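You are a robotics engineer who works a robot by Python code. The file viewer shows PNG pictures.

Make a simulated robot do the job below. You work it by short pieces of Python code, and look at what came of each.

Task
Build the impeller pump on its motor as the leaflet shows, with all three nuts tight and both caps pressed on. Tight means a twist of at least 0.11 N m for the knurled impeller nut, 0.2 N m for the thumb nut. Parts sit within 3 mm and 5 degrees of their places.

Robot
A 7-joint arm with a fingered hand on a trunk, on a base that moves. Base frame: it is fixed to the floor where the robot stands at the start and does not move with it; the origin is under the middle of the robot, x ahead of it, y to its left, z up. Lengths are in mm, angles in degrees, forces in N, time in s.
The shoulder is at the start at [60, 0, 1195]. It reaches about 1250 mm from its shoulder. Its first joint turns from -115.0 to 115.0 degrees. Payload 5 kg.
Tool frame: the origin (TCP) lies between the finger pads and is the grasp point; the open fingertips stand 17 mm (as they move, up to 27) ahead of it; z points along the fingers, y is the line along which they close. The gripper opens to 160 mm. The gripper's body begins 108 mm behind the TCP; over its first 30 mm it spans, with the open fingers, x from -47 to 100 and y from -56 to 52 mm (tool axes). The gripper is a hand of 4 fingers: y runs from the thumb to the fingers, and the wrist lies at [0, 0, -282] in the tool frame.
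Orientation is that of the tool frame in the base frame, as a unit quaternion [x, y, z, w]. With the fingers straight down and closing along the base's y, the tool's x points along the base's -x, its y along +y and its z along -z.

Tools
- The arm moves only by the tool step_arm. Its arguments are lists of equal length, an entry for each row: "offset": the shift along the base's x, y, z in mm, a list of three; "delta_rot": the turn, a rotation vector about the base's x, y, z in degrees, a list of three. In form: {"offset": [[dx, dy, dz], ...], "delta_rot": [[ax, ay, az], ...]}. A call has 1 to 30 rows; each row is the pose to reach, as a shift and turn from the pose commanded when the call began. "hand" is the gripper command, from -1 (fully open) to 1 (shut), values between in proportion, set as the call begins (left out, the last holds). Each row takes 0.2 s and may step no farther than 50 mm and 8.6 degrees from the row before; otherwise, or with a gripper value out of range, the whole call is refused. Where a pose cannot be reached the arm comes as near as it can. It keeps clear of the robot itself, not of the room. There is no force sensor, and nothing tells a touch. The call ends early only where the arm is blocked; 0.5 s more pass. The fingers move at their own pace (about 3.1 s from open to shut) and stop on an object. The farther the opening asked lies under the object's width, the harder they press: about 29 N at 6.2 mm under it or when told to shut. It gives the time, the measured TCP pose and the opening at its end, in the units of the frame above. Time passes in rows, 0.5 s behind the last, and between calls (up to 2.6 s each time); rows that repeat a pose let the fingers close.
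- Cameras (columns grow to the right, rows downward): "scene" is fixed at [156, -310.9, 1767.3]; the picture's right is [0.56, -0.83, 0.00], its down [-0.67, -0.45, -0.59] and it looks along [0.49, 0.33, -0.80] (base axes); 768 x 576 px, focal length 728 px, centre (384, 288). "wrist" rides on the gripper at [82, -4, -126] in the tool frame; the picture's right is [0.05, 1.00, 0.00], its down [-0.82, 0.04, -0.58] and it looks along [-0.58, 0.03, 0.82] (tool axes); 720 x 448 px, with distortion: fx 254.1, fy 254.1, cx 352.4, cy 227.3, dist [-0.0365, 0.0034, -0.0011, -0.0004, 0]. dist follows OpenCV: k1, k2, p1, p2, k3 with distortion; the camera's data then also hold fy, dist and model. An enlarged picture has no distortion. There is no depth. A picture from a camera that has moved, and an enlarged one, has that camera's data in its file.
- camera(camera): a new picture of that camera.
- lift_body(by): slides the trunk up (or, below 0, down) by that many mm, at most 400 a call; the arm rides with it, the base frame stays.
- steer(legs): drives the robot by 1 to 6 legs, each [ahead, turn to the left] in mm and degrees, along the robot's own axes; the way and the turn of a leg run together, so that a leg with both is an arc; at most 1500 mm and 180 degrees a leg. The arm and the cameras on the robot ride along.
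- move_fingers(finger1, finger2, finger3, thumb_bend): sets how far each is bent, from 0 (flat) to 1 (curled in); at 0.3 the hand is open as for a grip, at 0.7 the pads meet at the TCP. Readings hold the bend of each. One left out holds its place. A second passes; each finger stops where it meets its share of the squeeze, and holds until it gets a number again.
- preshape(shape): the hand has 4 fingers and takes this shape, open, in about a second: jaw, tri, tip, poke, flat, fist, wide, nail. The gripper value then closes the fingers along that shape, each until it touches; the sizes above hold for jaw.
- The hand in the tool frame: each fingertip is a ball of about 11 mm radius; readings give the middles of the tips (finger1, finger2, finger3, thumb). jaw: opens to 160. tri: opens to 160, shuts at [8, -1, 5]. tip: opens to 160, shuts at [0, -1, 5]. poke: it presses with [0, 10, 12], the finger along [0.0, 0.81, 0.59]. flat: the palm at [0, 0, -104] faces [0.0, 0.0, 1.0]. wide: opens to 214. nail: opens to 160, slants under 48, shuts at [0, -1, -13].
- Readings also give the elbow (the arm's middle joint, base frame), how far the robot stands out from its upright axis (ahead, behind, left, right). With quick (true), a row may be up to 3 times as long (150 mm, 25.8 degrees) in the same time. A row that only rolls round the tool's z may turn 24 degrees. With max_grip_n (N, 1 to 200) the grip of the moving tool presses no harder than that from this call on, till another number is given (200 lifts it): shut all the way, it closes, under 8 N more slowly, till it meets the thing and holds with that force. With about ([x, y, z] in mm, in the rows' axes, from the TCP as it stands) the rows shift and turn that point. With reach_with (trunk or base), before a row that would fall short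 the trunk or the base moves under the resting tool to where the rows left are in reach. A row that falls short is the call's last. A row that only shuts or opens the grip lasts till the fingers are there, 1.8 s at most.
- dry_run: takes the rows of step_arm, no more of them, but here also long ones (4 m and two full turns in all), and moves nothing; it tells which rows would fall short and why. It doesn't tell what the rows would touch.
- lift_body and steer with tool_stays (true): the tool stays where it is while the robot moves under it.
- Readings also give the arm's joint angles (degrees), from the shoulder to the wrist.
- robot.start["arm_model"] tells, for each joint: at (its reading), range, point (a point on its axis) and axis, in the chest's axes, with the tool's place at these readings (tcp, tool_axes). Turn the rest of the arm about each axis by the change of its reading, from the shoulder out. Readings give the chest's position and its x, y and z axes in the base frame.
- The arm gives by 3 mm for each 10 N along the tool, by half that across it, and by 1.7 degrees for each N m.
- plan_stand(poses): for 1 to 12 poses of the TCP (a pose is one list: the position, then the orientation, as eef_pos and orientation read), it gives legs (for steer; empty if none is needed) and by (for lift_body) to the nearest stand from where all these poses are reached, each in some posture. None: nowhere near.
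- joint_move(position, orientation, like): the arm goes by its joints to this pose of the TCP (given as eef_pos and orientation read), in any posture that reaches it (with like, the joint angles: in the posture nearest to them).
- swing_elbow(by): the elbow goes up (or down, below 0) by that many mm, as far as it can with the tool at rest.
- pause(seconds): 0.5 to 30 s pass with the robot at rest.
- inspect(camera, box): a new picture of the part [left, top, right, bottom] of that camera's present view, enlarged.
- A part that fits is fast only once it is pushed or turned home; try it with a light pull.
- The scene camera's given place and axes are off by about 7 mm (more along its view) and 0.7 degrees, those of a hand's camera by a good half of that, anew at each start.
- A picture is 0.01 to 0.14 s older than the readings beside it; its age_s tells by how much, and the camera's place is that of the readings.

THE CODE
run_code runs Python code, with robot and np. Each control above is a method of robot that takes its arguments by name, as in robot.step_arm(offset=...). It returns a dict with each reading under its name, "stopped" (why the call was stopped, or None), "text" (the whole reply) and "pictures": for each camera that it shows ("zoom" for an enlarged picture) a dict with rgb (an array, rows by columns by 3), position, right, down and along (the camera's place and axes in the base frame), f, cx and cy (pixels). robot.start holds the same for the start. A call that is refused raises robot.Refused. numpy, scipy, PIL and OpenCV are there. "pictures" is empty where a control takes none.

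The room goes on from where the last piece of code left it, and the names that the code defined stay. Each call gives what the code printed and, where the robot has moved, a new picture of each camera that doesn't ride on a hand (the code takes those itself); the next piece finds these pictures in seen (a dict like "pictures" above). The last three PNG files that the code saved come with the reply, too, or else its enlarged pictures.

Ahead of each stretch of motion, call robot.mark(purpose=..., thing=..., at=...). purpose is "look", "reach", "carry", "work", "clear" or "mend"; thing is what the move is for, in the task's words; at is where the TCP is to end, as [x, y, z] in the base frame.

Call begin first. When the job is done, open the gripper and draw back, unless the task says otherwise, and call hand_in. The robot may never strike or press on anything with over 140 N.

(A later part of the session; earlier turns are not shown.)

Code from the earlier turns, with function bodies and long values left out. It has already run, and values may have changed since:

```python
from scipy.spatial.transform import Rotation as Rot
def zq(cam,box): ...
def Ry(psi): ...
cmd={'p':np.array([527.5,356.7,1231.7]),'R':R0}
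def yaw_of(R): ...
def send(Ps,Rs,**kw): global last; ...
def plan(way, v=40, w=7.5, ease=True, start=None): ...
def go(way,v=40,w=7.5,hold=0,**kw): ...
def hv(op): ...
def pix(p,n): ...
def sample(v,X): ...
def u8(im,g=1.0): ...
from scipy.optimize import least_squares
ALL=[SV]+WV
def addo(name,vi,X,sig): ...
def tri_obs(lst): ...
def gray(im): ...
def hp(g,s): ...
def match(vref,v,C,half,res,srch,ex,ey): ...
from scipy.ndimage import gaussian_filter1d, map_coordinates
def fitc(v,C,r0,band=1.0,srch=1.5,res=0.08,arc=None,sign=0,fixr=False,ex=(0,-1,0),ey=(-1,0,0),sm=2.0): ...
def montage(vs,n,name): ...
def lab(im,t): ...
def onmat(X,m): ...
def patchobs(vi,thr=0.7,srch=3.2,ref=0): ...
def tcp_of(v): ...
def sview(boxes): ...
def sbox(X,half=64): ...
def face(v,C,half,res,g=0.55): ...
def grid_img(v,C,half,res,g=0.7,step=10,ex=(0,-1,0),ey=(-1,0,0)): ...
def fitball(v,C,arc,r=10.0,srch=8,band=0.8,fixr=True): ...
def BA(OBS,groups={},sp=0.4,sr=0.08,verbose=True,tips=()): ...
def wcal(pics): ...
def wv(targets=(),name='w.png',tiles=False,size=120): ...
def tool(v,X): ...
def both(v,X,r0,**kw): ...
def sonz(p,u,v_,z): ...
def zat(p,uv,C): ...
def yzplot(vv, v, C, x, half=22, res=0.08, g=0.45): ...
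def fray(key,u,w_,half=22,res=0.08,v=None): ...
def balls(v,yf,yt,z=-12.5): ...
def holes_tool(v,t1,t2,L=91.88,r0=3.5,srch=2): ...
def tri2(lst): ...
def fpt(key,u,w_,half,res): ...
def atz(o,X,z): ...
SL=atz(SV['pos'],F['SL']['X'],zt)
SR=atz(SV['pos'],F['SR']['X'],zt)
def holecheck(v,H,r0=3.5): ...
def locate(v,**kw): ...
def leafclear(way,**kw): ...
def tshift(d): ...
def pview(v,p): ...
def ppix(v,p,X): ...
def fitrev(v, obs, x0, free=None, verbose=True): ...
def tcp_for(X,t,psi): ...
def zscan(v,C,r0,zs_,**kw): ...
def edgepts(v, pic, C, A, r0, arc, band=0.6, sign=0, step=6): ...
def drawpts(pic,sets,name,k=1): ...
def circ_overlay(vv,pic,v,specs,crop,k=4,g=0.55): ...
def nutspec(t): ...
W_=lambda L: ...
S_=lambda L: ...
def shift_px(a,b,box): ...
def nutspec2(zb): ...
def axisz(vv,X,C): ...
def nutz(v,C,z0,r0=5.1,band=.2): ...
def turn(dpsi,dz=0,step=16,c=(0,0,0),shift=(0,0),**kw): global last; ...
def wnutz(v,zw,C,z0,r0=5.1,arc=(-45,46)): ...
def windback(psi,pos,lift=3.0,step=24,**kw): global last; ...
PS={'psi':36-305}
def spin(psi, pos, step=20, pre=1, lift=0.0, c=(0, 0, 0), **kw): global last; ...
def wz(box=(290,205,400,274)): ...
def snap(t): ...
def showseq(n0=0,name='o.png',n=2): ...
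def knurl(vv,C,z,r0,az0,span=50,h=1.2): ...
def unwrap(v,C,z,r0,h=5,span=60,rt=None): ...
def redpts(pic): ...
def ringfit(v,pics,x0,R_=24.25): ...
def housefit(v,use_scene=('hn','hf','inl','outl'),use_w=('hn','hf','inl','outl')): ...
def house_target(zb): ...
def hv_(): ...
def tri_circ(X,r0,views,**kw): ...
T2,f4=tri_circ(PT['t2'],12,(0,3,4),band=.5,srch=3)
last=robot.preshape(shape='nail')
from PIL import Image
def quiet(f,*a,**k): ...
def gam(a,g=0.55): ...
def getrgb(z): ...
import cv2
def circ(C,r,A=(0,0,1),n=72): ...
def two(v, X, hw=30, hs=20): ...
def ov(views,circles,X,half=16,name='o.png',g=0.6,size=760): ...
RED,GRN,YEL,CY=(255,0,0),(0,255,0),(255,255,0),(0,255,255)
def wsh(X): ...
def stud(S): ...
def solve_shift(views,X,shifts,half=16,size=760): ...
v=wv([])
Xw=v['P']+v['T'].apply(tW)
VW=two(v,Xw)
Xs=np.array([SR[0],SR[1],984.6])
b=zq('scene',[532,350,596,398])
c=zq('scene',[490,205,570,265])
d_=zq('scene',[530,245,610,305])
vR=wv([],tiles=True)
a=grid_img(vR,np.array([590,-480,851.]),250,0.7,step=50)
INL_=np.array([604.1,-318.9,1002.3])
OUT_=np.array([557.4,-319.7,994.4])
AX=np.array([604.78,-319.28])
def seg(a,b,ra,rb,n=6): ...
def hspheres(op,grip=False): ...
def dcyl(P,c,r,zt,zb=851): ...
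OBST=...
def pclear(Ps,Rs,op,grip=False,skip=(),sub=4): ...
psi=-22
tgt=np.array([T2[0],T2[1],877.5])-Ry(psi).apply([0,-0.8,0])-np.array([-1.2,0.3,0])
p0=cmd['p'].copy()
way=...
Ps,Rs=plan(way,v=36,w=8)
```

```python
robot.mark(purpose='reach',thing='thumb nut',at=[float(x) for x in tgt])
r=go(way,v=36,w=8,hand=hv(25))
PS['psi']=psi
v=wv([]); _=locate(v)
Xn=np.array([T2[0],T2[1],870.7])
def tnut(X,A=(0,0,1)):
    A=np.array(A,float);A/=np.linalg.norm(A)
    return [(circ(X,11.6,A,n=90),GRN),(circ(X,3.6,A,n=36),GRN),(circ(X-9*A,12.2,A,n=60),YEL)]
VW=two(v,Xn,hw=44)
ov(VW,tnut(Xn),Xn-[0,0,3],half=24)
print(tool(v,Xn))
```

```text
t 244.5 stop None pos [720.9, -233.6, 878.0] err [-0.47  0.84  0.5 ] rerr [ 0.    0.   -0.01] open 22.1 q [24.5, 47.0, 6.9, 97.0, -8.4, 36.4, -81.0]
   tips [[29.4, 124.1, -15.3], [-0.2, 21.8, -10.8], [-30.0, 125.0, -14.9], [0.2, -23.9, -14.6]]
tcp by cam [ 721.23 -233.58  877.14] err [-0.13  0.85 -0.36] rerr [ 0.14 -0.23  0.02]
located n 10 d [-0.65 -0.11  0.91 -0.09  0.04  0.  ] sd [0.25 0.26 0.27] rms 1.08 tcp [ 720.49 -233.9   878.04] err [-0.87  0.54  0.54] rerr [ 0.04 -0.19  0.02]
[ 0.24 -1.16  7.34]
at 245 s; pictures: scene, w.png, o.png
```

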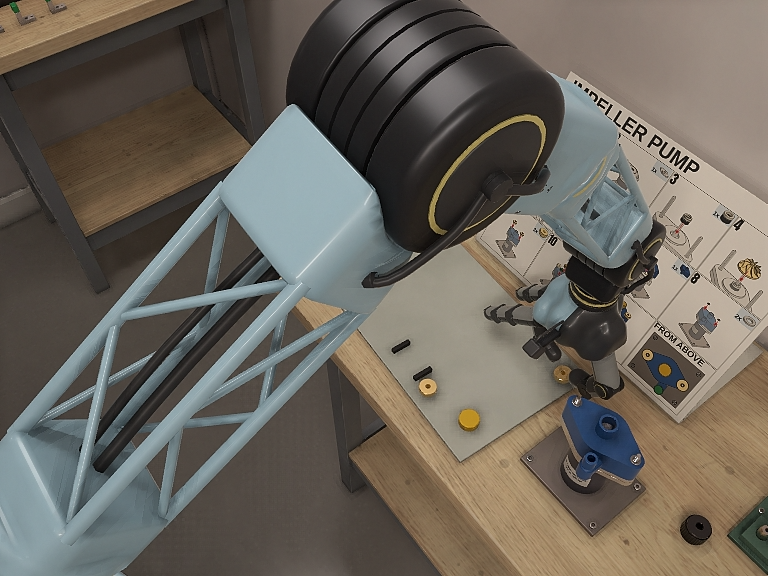

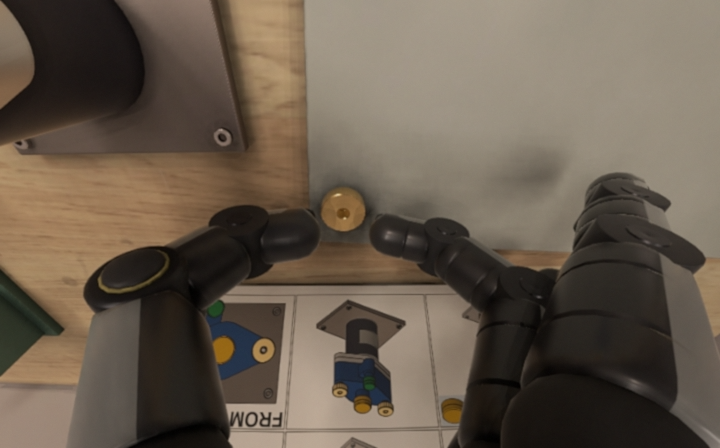

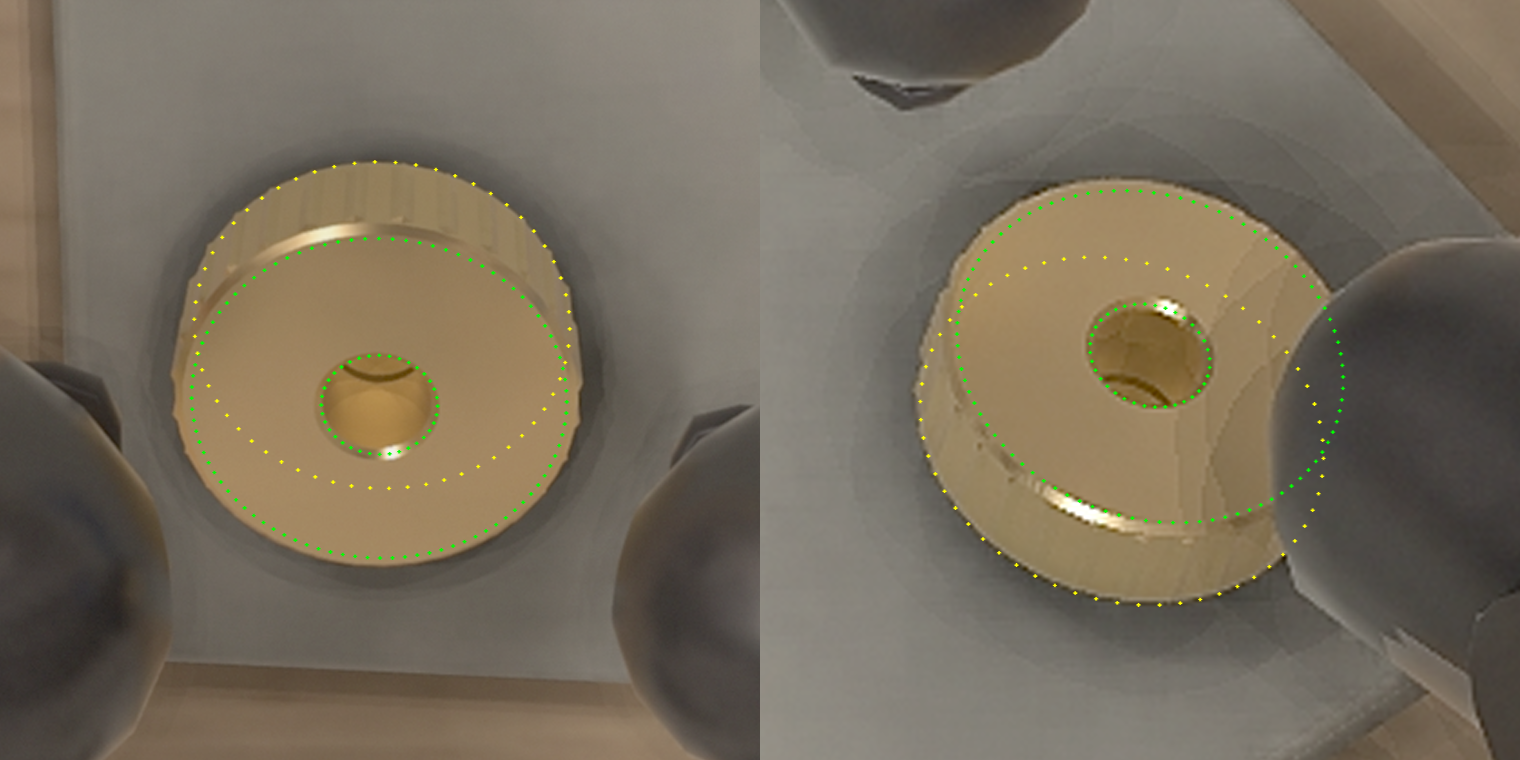

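```python
def tnut(X,A=(0,0,1)):
    A=np.array(A,float);A/=np.linalg.norm(A)
    return [(circ(X,11.95,A,n=90),GRN),(circ(X,3.7,A,n=36),GRN),(circ(X-8.7*A,12.4,A,n=60),YEL)]
Xn=Xn+solve_shift(VW,Xn,[(-2,0),(-2,-2)],half=24)[0]
t=tool(v,Xn); print(Xn,t)
r=go([(cmd['p']+tshift([t[0],t[1]+1.0,t[2]+3.3]),None)],v=5)
v=wv([]); _=locate(v)
VW=two(v,Xn,hw=44)
ov(VW,tnut(Xn),Xn-[0,0,3],half=24)
print(tool(v,Xn))
```

```text
[ 719.33 -234.79  871.59] [ 0.76 -1.28  6.45]
t 245.3 stop None pos [721.0, -234.0, 869.0] err [0.44 0.41 1.25] rerr [-0.02 -0.11 -0.01] open 22.1 q [24.5, 47.7, 6.8, 96.9, -8.5, 35.6, -81.0]
   tips [[29.4, 124.1, -15.3], [-0.2, 21.8, -10.8], [-30.0, 125.0, -14.9], [0.2, -23.9, -14.6]]
tcp by cam [ 720.5  -233.42  869.34] err [-0.06  1.    1.59] rerr [ 0.19 -0.17 -0.03]
located n 7 d [-0.58 -1.32 -0.57 -0.11  0.01  0.12] sd [0.28 0.28 0.31] rms 1.03 tcp [ 719.95 -234.82  868.81] err [-0.61 -0.4   1.06] rerr [ 0.08 -0.16  0.09]
[ 0.58 -0.2  -2.78]
at 245 s; pictures: scene, w.png, o.png
```

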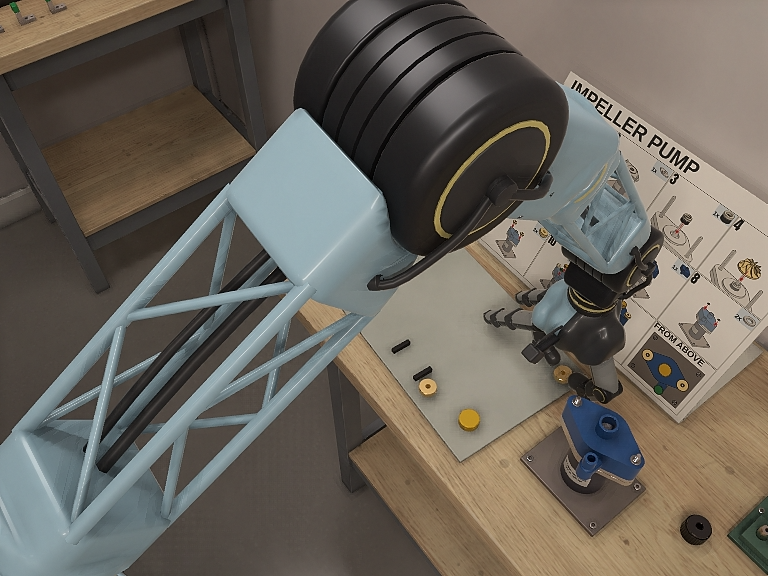

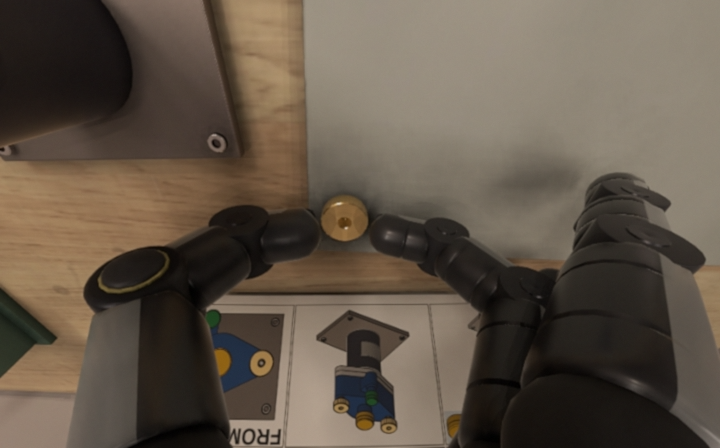

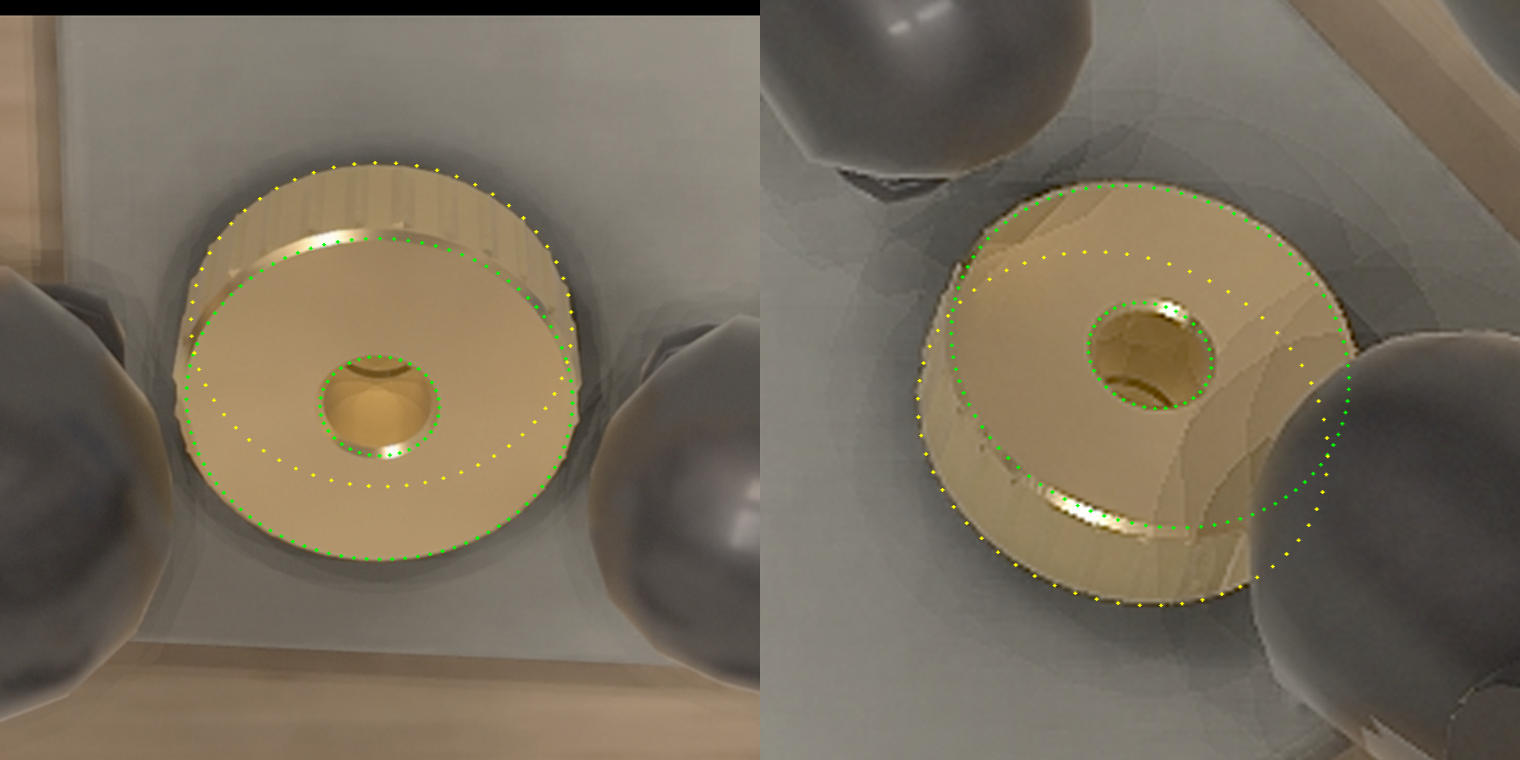

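```python
Xn=np.array([T2[0],T2[1],870.7])
r=send([cmd['p']+np.array([0,0,-1.5])],[cmd['R']])
v=wv([]); _=locate(v); print(tool(v,Xn))
r=go([(cmd['p'],None)],hold=2,hand=1,max_grip_n=6)
v=wv([]); _=locate(v); print(tool(v,Xn))
VW=two(v,Xn,hw=44)
ov(VW,tnut(Xn),Xn-[0,0,3],half=24)
zn0=zq('wrist',[280,180,410,262])
```

```text
t 245.7 stop None pos [720.2, -232.6, 866.6] err [-0.36  1.81  0.35] rerr [-0.02 -0.11 -0.01] open 22.1 q [24.4, 47.8, 6.8, 97.0, -8.5, 35.5, -80.9]
   tips [[29.4, 124.1, -15.3], [-0.2, 21.8, -10.8], [-30.0, 125.0, -14.9], [0.2, -23.9, -14.6]]
tcp by cam [ 721.45 -233.55  867.25] err [0.89 0.86 0.99] rerr [ 0.16 -0.24  0.01]
located n 7 d [-1.73 -0.29  0.28 -0.09  0.05  0.07] sd [0.28 0.26 0.31] rms 0.85 tcp [ 719.65 -233.95  867.5 ] err [-0.91  0.46  1.25] rerr [ 0.07 -0.19  0.08]
[-0.56 -0.77 -3.2 ]
t 247.2 stop None pos [720.2, -232.6, 866.8] err [-0.36  1.81  0.55] rerr [-0.02 -0.11 -0.01] open 16.2 q [24.4, 47.8, 6.8, 97.0, -8.6, 35.5, -80.9]
   tips [[30.3, 104.1, -0.2], [0.2, 18.8, -11.8], [-30.0, 103.0, 0.0], [0.8, -22.4, -13.4]]
tcp by cam [ 721.47 -233.57  867.47] err [0.92 0.84 1.21] rerr [ 0.14 -0.25  0.02]
located n 7 d [-1.76 -0.1   0.17 -0.12  0.02  0.03] sd [0.28 0.24 0.31] rms 0.73 tcp [ 719.68 -233.9   867.66] err [-0.87  0.51  1.41] rerr [ 0.02 -0.22  0.05]
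[-0.55 -0.83 -3.04]
at 247 s; pictures: scene, w.png, o.png
```

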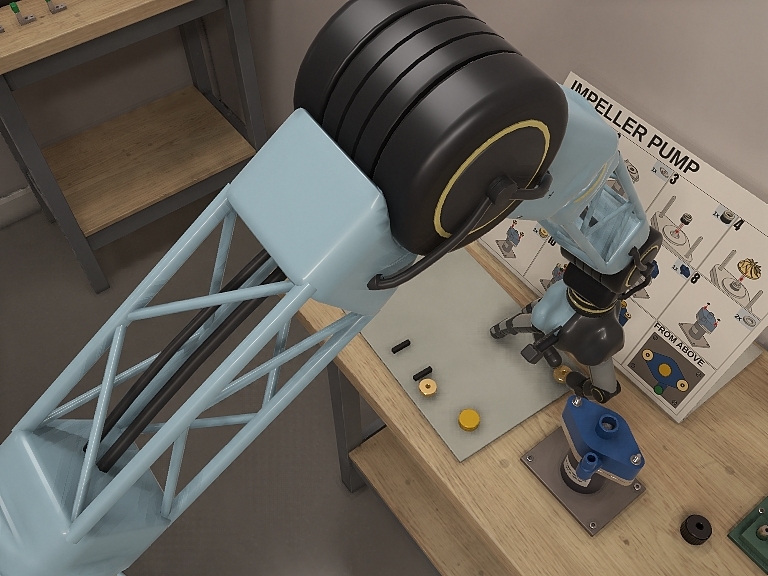

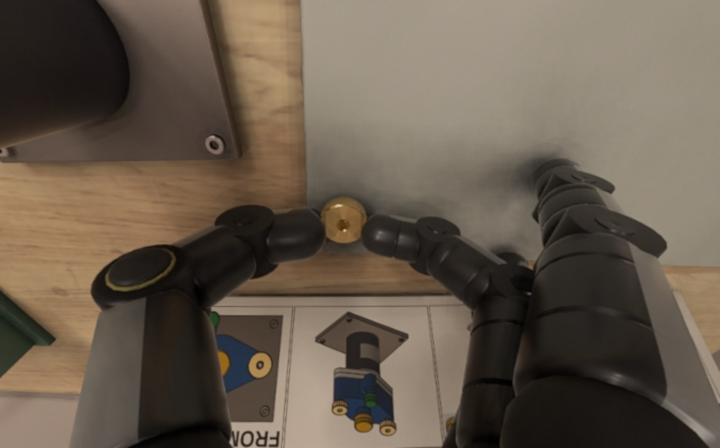

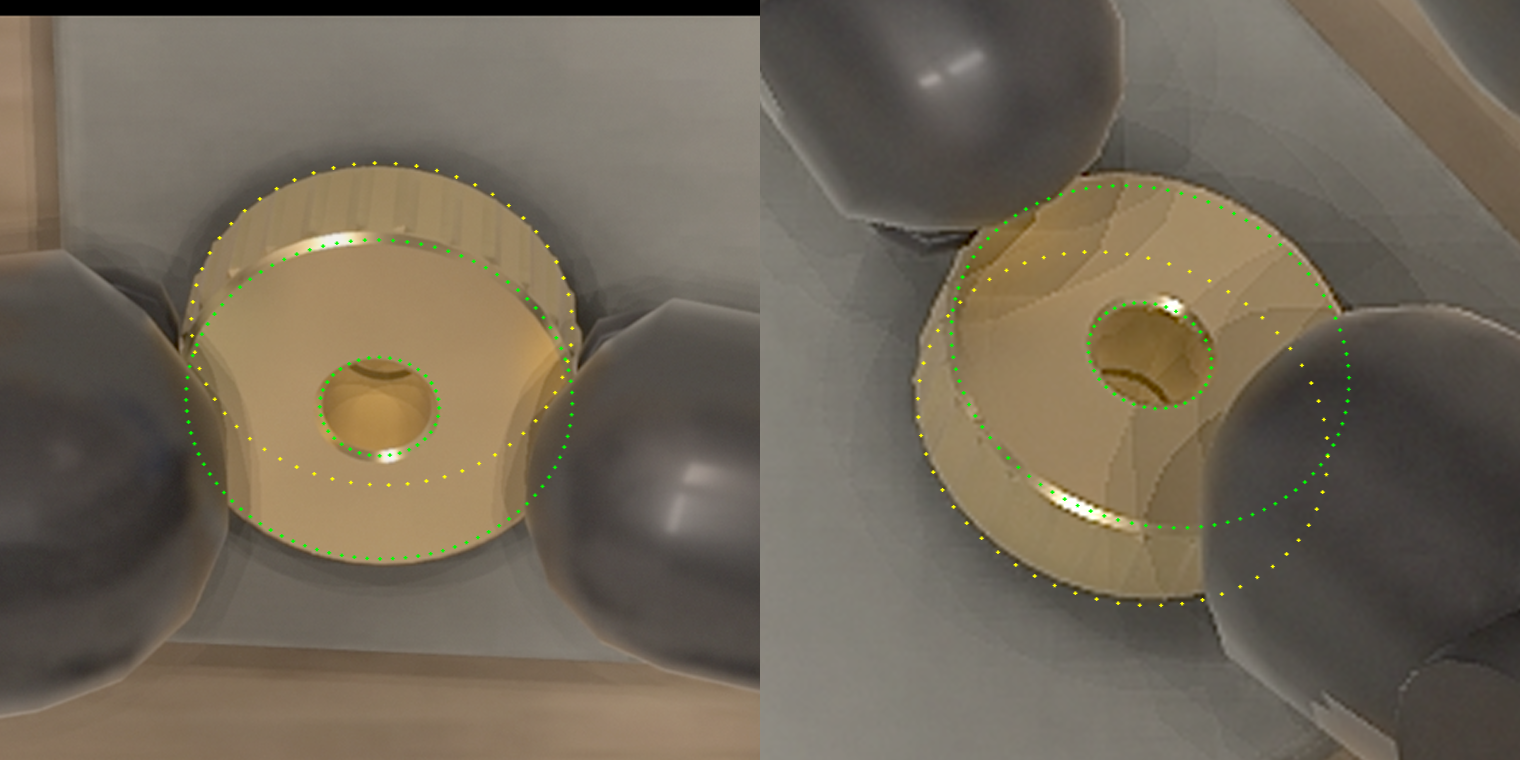

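```python
robot.mark(purpose='carry',thing='thumb nut',at=[591,-363,1010])
p0=cmd['p'].copy()
r=send([p0+np.array([0,0,d]) for d in (4,10,18,26,34)],[cmd['R']]*5)
zn1=zq('wrist',[280,180,410,262])
ims=[cv2.resize(gam(z['rgb'][70:370,200:500]),None,fx=2.5,fy=2.5,interpolation=cv2.INTER_CUBIC) for z in (zn0,zn1)]
Image.fromarray(np.hstack(ims)).save('c.png')
v=wv([]); _=locate(v)
```

```text
t 248.8 stop None pos [719.6, -232.8, 899.6] err [-0.96  1.61 -0.65] rerr [-0.02 -0.11 -0.01] open 16.1 q [24.8, 45.0, 7.3, 97.4, -8.3, 37.9, -81.1]
   tips [[30.9, 98.1, 3.3], [0.2, 18.8, -11.8], [-29.7, 95.1, 4.0], [0.8, -22.4, -13.4]]
tcp by cam [ 720.23 -234.56  898.3 ] err [-0.32 -0.14 -1.95] rerr [ 0.11 -0.26  0.08]
located n 13 d [-1.5   1.16  1.67 -0.06  0.02 -0.07] sd [0.24 0.22 0.25] rms 0.68 tcp [ 718.65 -233.61  899.96] err [-1.91  0.8  -0.29] rerr [ 0.05 -0.23  0.02]
at 249 s; pictures: scene, c.png, w.png
```

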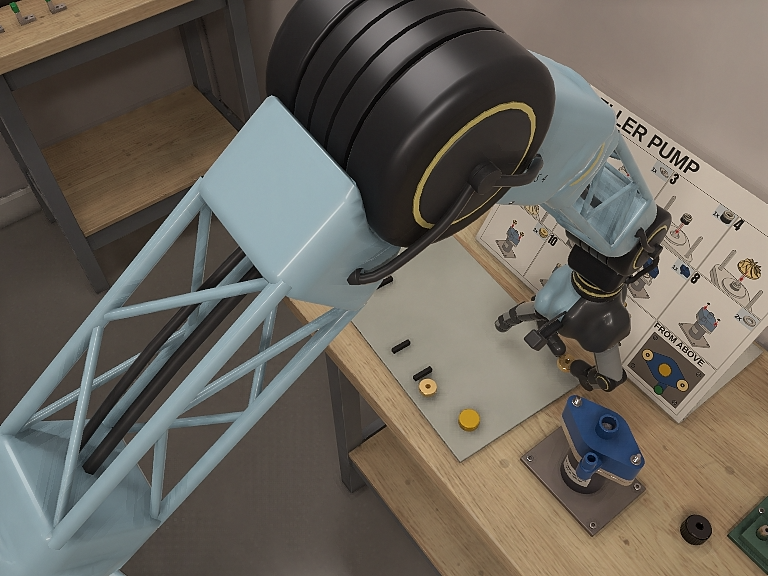

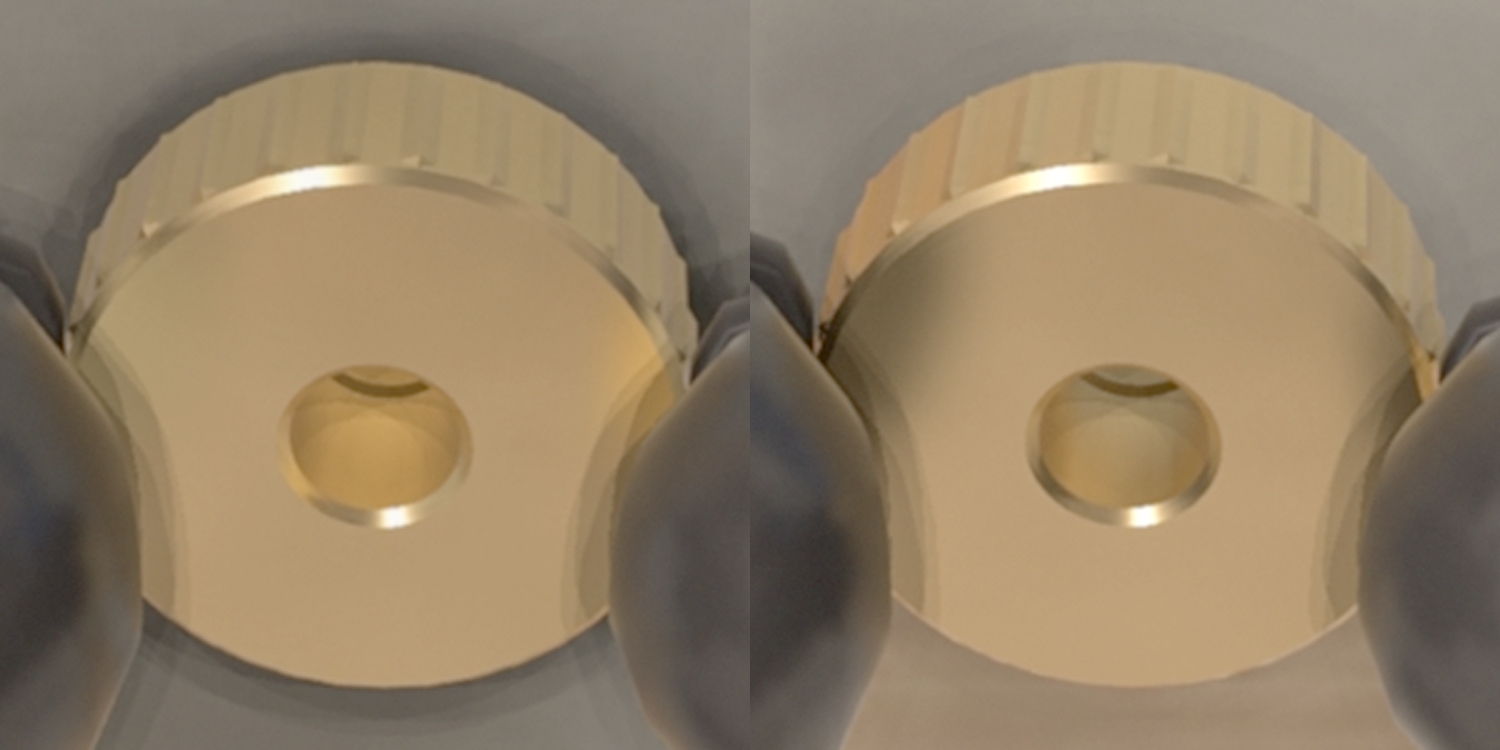

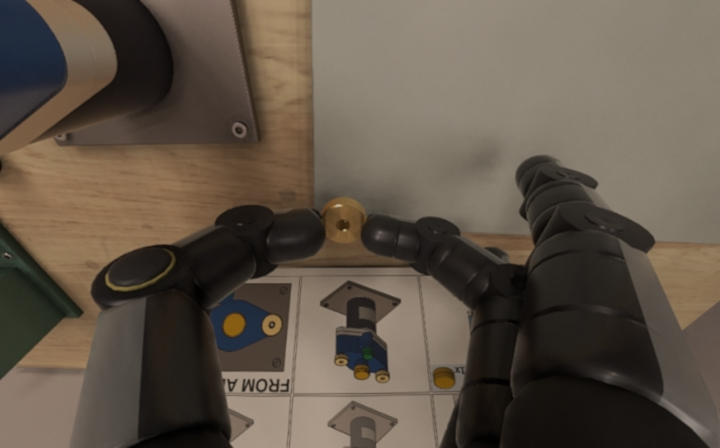

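```python
tN=np.array([-0.7,-0.8,-3.3])
psi=-54
E3=np.array([-2.1,0.4,0.2])
tgt=SR-Ry(psi).apply([tN[0],tN[1],0])-E3+np.array([0,0,10.5+3.5])
robot.mark(purpose='carry',thing='thumb nut',at=[float(x) for x in tgt])
way=[(np.array([712,-240,985.]),Ry(-25)),(np.array([675,-280,1030.]),Ry(-34)),(tgt+np.array([14,14,22]),Ry(-52)),(tgt+np.array([0,0,10]),Ry(psi)),(tgt,Ry(psi))]
Ps,Rs=plan(way,v=30,w=7)
print(len(Ps),leafclear(way),pclear(Ps,Rs,16,True))
if pclear(Ps,Rs,16,True)[0]>8:
    r=go(way,v=30,w=7)
    PS['psi']=psi
    v=wv([]); _=locate(v)
    Xn=v['P']+v['T'].apply(tN)
    VW=two(v,Xn,hw=48)
    ov(VW,tnut(Xn)+stud(SR)+[(circ([SR[0],SR[1],984.5],5.9),CY)],Xn-[0,0,10],half=26)
    print(Xn,Xn-SR)
```

```text
12 48.7 (15.5, 'inlet', 12, [0.0, 24.0, -13.0])
t 251.5 stop None pos [591.1, -360.4, 1010.3] err [-0.71  1.6   0.76] rerr [-0.15 -0.05 -0.16] open 15.4 q [34.6, 31.3, 0.6, 105.6, -0.7, 43.0, -69.5]
   tips [[29.5, 95.1, 5.0], [0.6, 19.2, -11.1], [-29.7, 95.1, 4.0], [0.8, -22.4, -13.4]]
tcp by cam [ 591.91 -362.52 1010.71] err [ 0.1  -0.52  1.16] rerr [-0.08 -0.02 -0.06]
located n 11 d [-1.48  0.79  0.06 -0.07  0.13 -0.04] sd [0.41 0.37 0.34] rms 0.87 tcp [ 590.1  -361.91 1010.72] err [-1.71  0.09  1.18] rerr [-0.15  0.11 -0.1 ]
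[ 589.87 -362.94 1014.03] [ 0.39 -0.3  18.28]
at 252 s; pictures: scene, w.png, o.png
```

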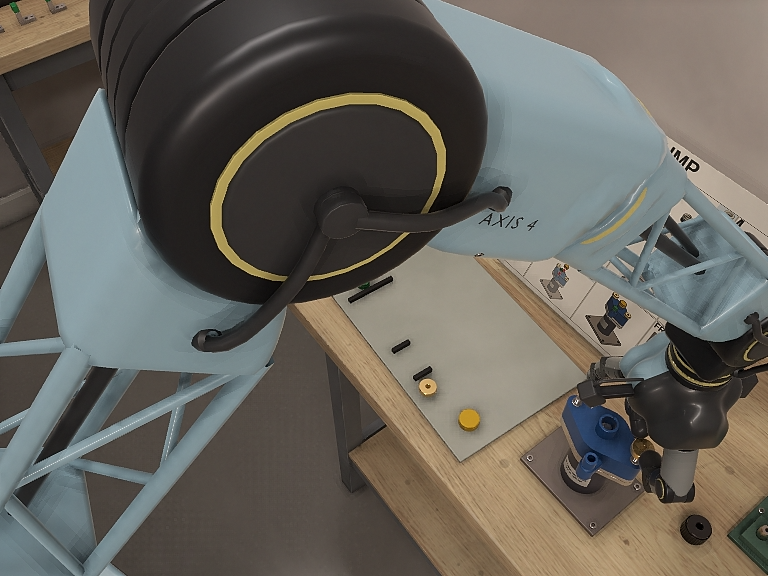

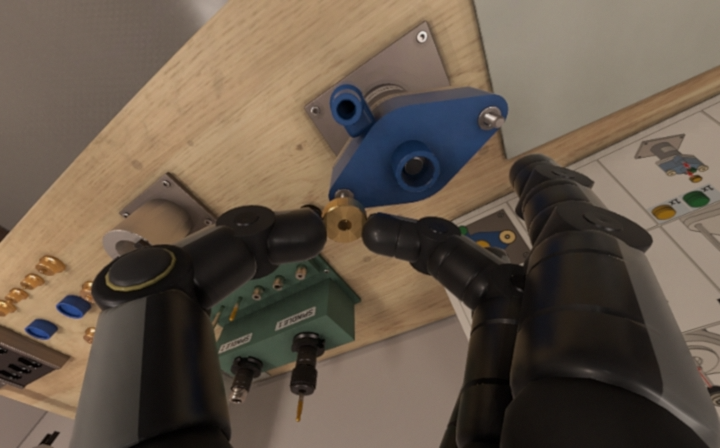

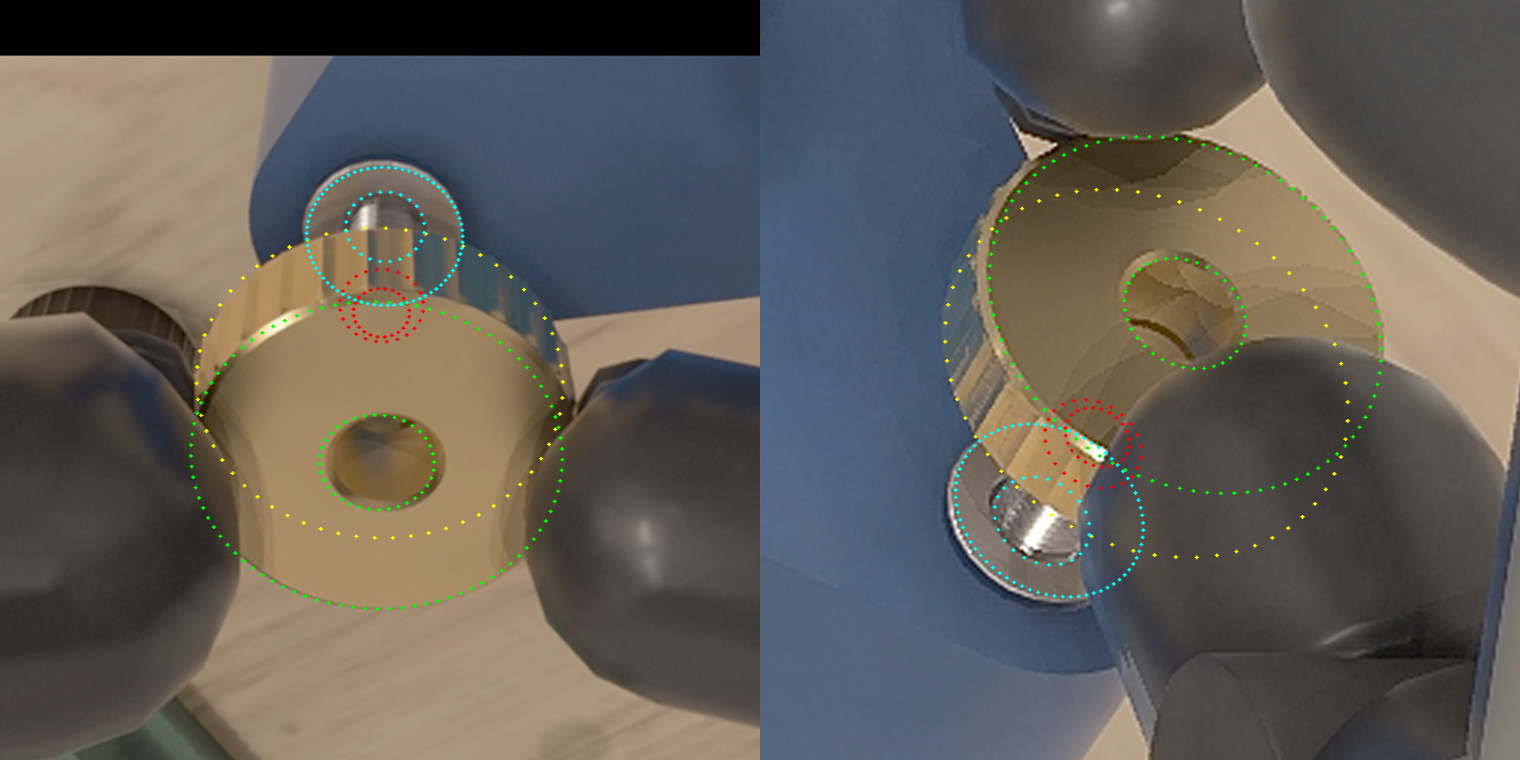

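```python
from scipy.ndimage import map_coordinates as mc, gaussian_filter as gf
def frame(A):
    A=np.array(A,float);A/=np.linalg.norm(A)
    e1=np.cross([0,1,0.],A);e1/=np.linalg.norm(e1);e2=np.cross(A,e1); return e1,e2,A
def cpts(X,A,h,r,az):
    e1,e2,A=frame(A); az=np.radians(az)
    return X+h*A+r*(np.cos(az)[:,None]*e1+np.sin(az)[:,None]*e2)
def find_edges(vv,p,X,A,h,r,az,band=0.7,chan='lum',sign=0,minc=4):
    img=p['rgb'].astype(float)
    g=img.mean(2) if chan=='lum' else (img[...,0]-img[...,2])/(img.sum(2)+30)*600
    g=gf(g,1.0)
    s=np.linspace(-band,band,41); out=[]
    for a in az:
        P=np.vstack([cpts(X,A,h,r+d,np.array([a])) for d in s]); q=ppix(vv,p,P)
        val=mc(g,[q[:,1],q[:,0]],order=1,mode='nearest')
        d=np.gradient(gaussian_filter1d(val,1.5))
        d=np.abs(d) if sign==0 else d*sign
        j=d[2:-2].argmax()+2
        if d[j]*8<minc or j in(2,38): continue
        o=0.5*(d[j-1]-d[j+1])/(d[j-1]-2*d[j]+d[j+1])
        out.append((a,q[j]+o*(q[j+1]-q[j-1])/2))
    return out
def fit_body(sets,X0,A0=(0,0,1),tilt=True,prior=None,freer=()):
    # sets: list of (vv,p,h,r,edges)
    def res(x):
        X=X0+x[:3]; A=np.array([A0[0]+x[3],A0[1]+x[4],1.]) if tilt else np.array(A0,float); o=[]
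        for i,(vv,p,h,r,ed) in enumerate(sets):
            if not ed: continue
            az=np.array([e[0] for e in ed]); q=np.array([e[1] for e in ed])
            rr=r+x[5+i]
            a=ppix(vv,p,cpts(X,A,h,rr,az)); t=ppix(vv,p,cpts(X,A,h,rr,az+1))-a
            n=np.c_[t[:,1],-t[:,0]]; n/=np.linalg.norm(n,axis=1)[:,None]
            sc=p['f']/np.linalg.norm(X-vv['pos'])
            o+=list(((q-a)*n).sum(1)/sc/0.08)
        o+=list(x[5:]/0.12)+list(x[3:5]/0.2)+list(x[:3]/np.array(prior if prior is not None else [5,5,5]))
        return np.array(o)
    s=least_squares(res,np.zeros(5+len(sets)),loss='soft_l1')
    x=s.x; A=np.array([A0[0]+x[3],A0[1]+x[4],1.]) if tilt else np.array(A0,float); A/=np.linalg.norm(A)
    sd=np.sqrt(np.diag(np.linalg.inv(s.jac.T@s.jac)))
    return X0+x[:3],A,x[5:].round(2),sd[:5].round(3),np.median(np.abs(s.fun))*0.08
def ov2(views,sets,circles,X,half=24,**k):
    vs=[]
    for vv,p in views:
        q=dict(p); im=p['rgb'].copy()
        for s in sets:
            if s[1] is p:
                for e in s[4]: cv2.circle(im,(int(e[1][0]*8),int(e[1][1]*8)),8,(255,0,255),-1,cv2.LINE_AA,3)
        q['rgb']=im; vs.append((vv,q))
    ov(vs,circles,X,half=half,**k)
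def azto(vv,X): d=vv['pos']-X; return np.degrees(np.arctan2(d[1],d[0]))
def ar(c,a,b,s=4): return np.arange(c+a,c+b+1,s)
X0=Xn+solve_shift(VW,Xn,[(8,0),(-3,-7)],half=26)[0]; A0=(0,0,1)
(vw,pw),(vs_,ps)=VW
aw=azto(vw,X0); as_=azto(vs_,X0); print(aw,as_,X0-Xn)
sets=[]
def add(vv,p,h,r,az,**k): sets.append((vv,p,h,r,find_edges(vv,p,X0,A0,h,r,az,**k)))
add(vw,pw,0,12.0,ar(aw+180,-48,48),chan='col',sign=-1,band=0.6)
add(vw,pw,-8.7,12.4,ar(aw,-70,70),chan='col',sign=-1)
add(vw,pw,0,3.85,ar(aw,-50,50,8),band=0.4)
add(vs_,ps,0,12.0,ar(as_+180,-70,40),chan='col',band=0.6)
add(vs_,ps,-8.7,12.4,ar(as_,-90,-20),chan='col',sign=-1)
add(vs_,ps,0,3.85,ar(as_,-70,10,8),band=0.4)
X1,A1,dr,sd,m=fit_body(sets,X0)
print(X1,np.degrees(A1[:2]),dr,sd,m,[len(s[4]) for s in sets])
ov2(VW,sets,tnut(X1,A1),Xn-[0,0,4],half=20)
print('bottom-stud',X1-13.8*A1-SR,'tool',tool(v,X1),np.degrees(v['T'].inv().apply(A1)[:2]))
```

```text
126.06240939395275 173.8557124529366 [ 0.42  0.32 -0.07]
[ 590.5  -362.83 1013.59] [2.05 0.78] [ 0.19  0.11 -0.02  0.1   0.17  0.03] [0.05 0.06 0.11 0.01 0.01] 0.03751320032024106 [25, 32, 13, 27, 18, 4]
bottom-stud [ 0.52 -0.38  4.05] tool [-0.98 -0.23 -2.86] [-0.63  1.94]
at 252 s; pictures: o.png
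```

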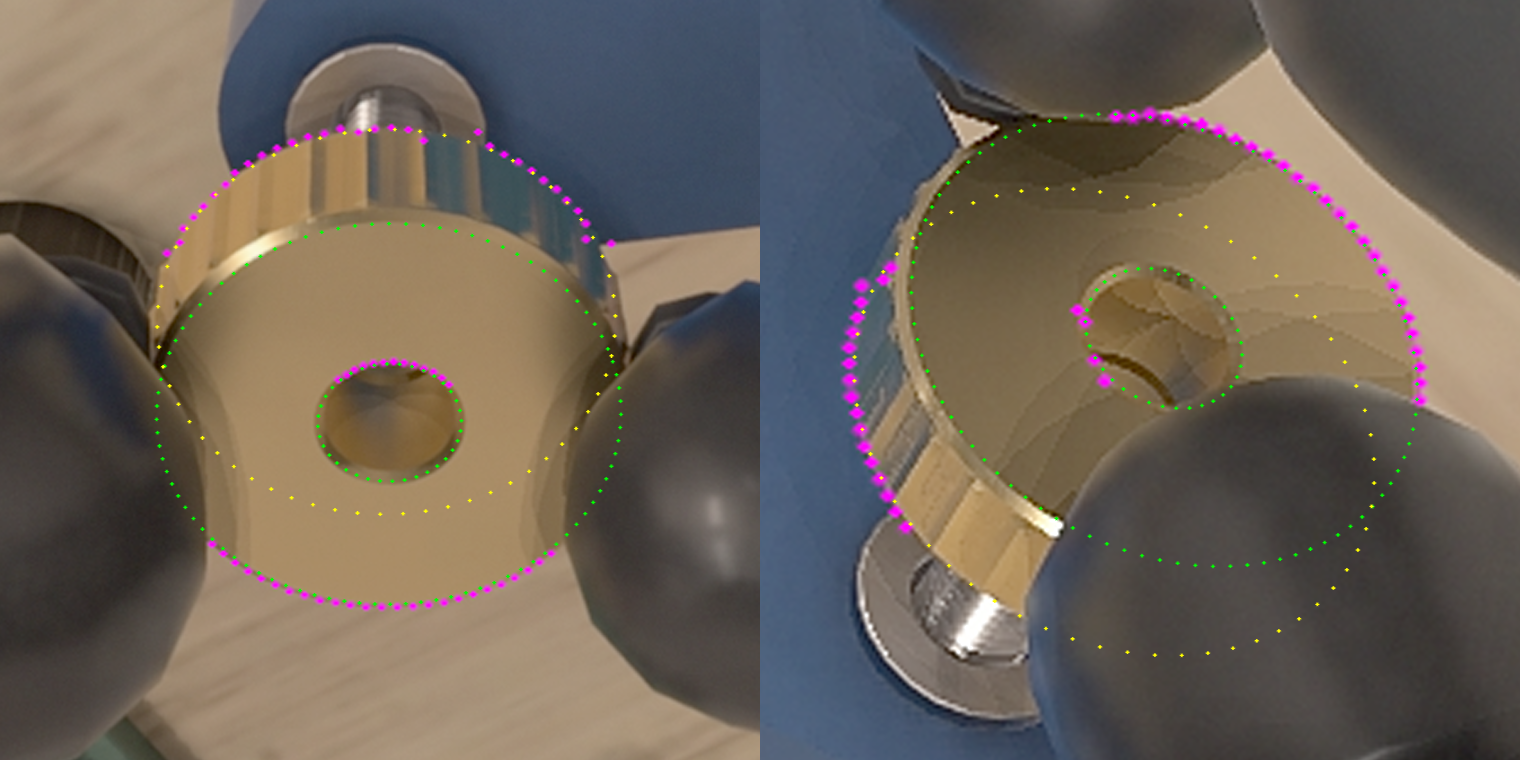

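```python
tN=tool(v,X1); aN=v['T'].inv().apply(A1)
def nutfit(v,X0,A0=(0,0,1),show=True,name='o.png',tilt=True,scene=True,prior=None,hole=True):
    global sets,VW
    VW=two(v,X0,hw=48); (vw,pw),(vs_,ps)=VW
    aw=azto(vw,X0); as_=azto(vs_,X0)
    X=np.array(X0,float);A=np.array(A0,float)
    for it in range(2):
        sets=[]; b=0.9 if it==0 else 0.45
        def add(vv,p,h,r,az,**k): sets.append((vv,p,h,r,find_edges(vv,p,X,A,h,r,az,**k)))
        add(vw,pw,0,12.15,ar(aw+180,-44,44),chan='col',sign=-1,band=b)
        add(vw,pw,-8.7,12.5,ar(aw,-66,66),chan='col',sign=-1,band=b)
        if hole: add(vw,pw,0,3.85,ar(aw,-50,50,8),band=b*0.7)
        if scene:
            # leave out what the fingertips hide
            def vis(vv,h,r,az):
                P=cpts(X,A,h,r,az); ok=np.ones(len(az),bool)
                S=hspheres(max(last['opening'],10),True)[:36]; C=v['P']+v['T'].apply(S[:,:3])
                d=vv['pos']-P; d/=np.linalg.norm(d,axis=1)[:,None]
                for c,rr in zip(C,S[:,3]):
                    t=((c-P)*d).sum(1); ok&=np.linalg.norm(c-P-np.maximum(t,0)[:,None]*d,axis=1)>rr+0.8
                return az[ok]
            add(vs_,ps,0,12.1,vis(vs_,0,12.1,ar(as_+180,-80,80)),chan='col',band=b)
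            add(vs_,ps,-8.7,12.55,vis(vs_,-8.7,12.55,ar(as_,-80,80)),chan='col',sign=-1,band=b)
        X,A,dr,sd,m=fit_body(sets,X,A/A[2],tilt=tilt,prior=prior)
    if show: ov2(VW,sets,tnut(X,A),X-[0,0,4],half=20,name=name)
    print('nut',X.round(2),'tilt',np.degrees(A[:2]).round(1),'sd',sd[:3],'res',round(m,3),[len(s[4]) for s in sets],'tool',tool(v,X).round(2))
    return X,A
dR=Rot.align_vectors([[0,0,1.]],[A1])[0]
B=X1-13.8*A1
Bn=np.array([SR[0],SR[1],SR[2]+1.5])
Pn=Bn+dR.apply(v['P']-B)
print(np.degrees(dR.as_rotvec()),Pn-v['P'])
r=go([(cmd['p']+Pn-v['P'],dR*cmd['R'])],v=2)
v=wv([]); _=locate(v)
X1,A1=nutfit(v,v['P']+v['T'].apply(tN),v['T'].apply(aN))
print('bottom-stud',X1-13.8*A1-SR)
```

```text
[ 0.78 -2.05  0.  ] [-0.92  0.23 -2.54]
t 252.3 stop None pos [590.9, -361.4, 1008.7] err [0.   0.37 1.7 ] rerr [-0.13  0.05 -0.11] open 15.4 q [36.4, 30.9, 1.9, 106.8, 1.1, 41.0, -71.6]
   tips [[29.5, 95.1, 5.0], [0.6, 19.2, -11.1], [-29.7, 95.1, 4.0], [0.8, -22.4, -13.4]]
tcp by cam [ 590.81 -362.71 1007.51] err [-0.09 -0.94  0.51] rerr [-0.07 -0.07 -0.07]
located n 10 d [-1.23  1.02  0.11 -0.09  0.1  -0.01] sd [0.41 0.36 0.36] rms 0.89 tcp [ 589.36 -361.9  1007.63] err [-1.54 -0.13  0.63] rerr [-0.16  0.02 -0.08]
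nut [ 589.08 -362.22 1011.21] tilt [-0.1 -0.1] sd [0.08 0.08 0.15] res 0.04 [23, 31, 13, 17, 22] tool [-0.14 -0.29 -3.59]
bottom-stud [-0.36  0.44  1.67]
at 252 s; pictures: scene, w.png, o.png
```

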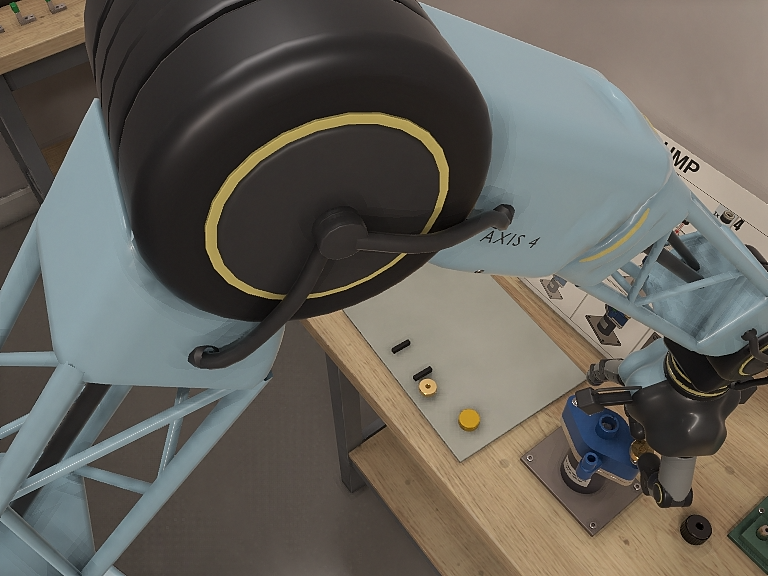

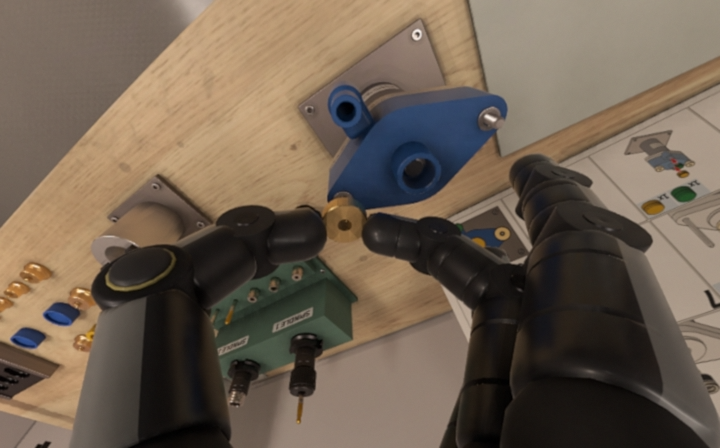

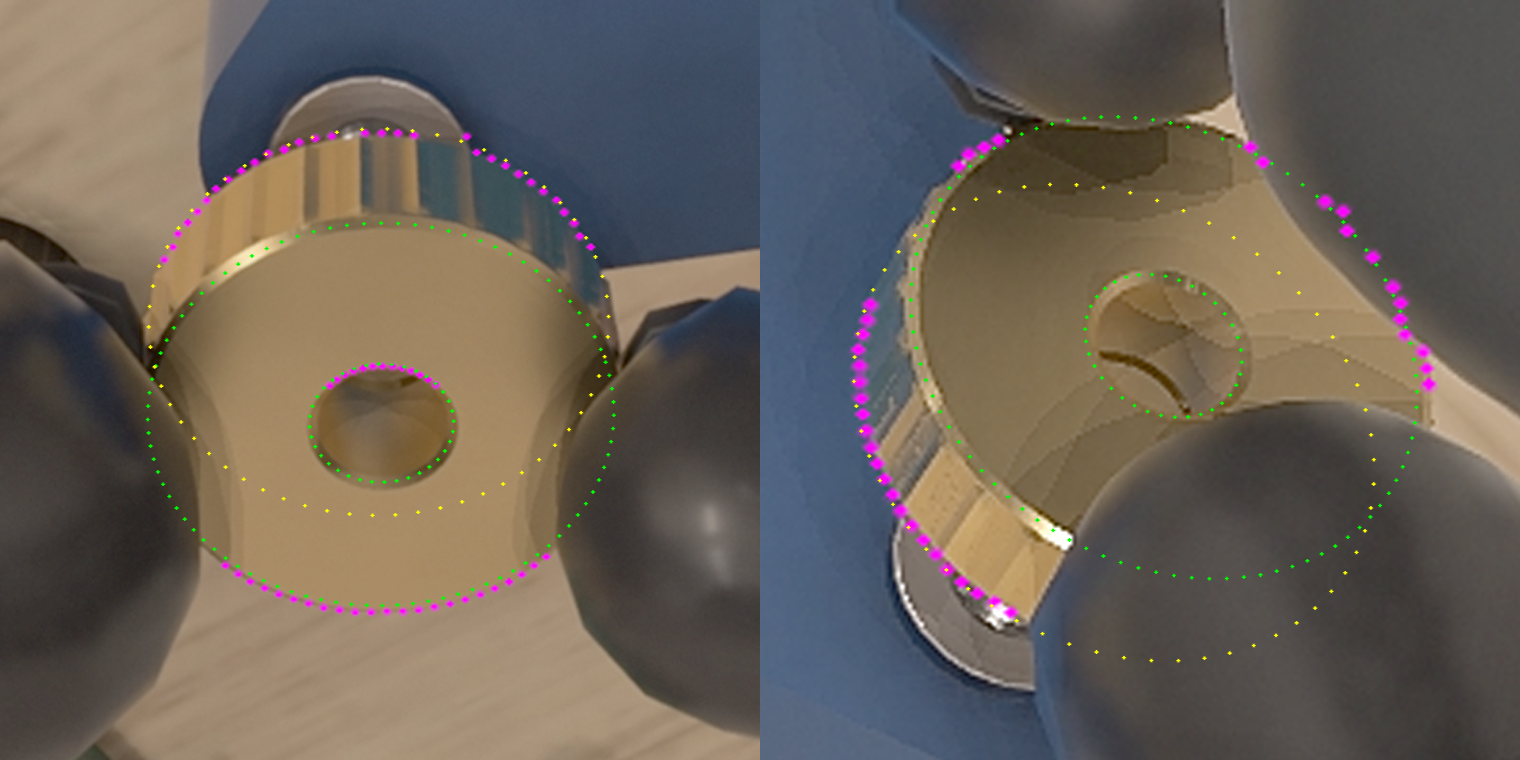

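```python
tN=np.array([-0.6,-0.25,-3.2])
zr=zq('wrist',[280,180,410,262])
def slip():
    z=zq('wrist',[280,180,410,262])
    return np.round(np.array(shift_px(zr['rgb'],z['rgb'],[300,190,400,300]))*0.107,2)
try: print(slip())
except Exception as e:
    print(e)
    def slip():
        z=zq('wrist',[280,180,410,262])
        return np.round(np.array(shift_px(zr,z,[300,190,400,300]))*0.107,2)
    print(slip())
r=go([(cmd['p']+np.array([0.1,-0.1,-6.0]),None)],v=2)
v=wv([]); _=locate(v)
print('slip',slip())
Xn=v['P']+v['T'].apply(tN); print(Xn,Xn[2]-13.8-SR[2])
VW=two(v,Xn,hw=48); ov(VW,tnut(Xn)+stud(SR),Xn-[0,0,4],half=20)
```

```text
only integers, slices (`:`), ellipsis (`...`), numpy.newaxis (`None`) and integer or boolean arrays are valid indices
[0.   0.   0.11]
t 253.9 stop None pos [591.3, -360.6, 1001.6] err [0.3  1.27 0.6 ] rerr [-0.08  0.15 -0.1 ] open 15.4 q [36.5, 31.4, 1.9, 107.0, 1.1, 40.4, -71.6]
   tips [[29.5, 95.1, 5.0], [0.1, 17.4, -10.8], [-29.7, 95.1, 4.0], [0.8, -22.4, -13.4]]
tcp by cam [ 589.75 -362.38 1000.63] err [-1.25 -0.51 -0.37] rerr [-0.15  0.1   0.03]
located n 10 d [-0.82  1.11  0.81  0.01 -0.04 -0.08] sd [0.39 0.35 0.35] rms 1.20 tcp [ 588.93 -361.32 1001.47] err [-2.07  0.55  0.46] rerr [-0.14  0.06 -0.05]
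slip [-0.11  0.    0.1 ]
[ 588.97 -361.99 1004.66] -4.88168417937618
at 254 s; pictures: scene, w.png, o.png
```

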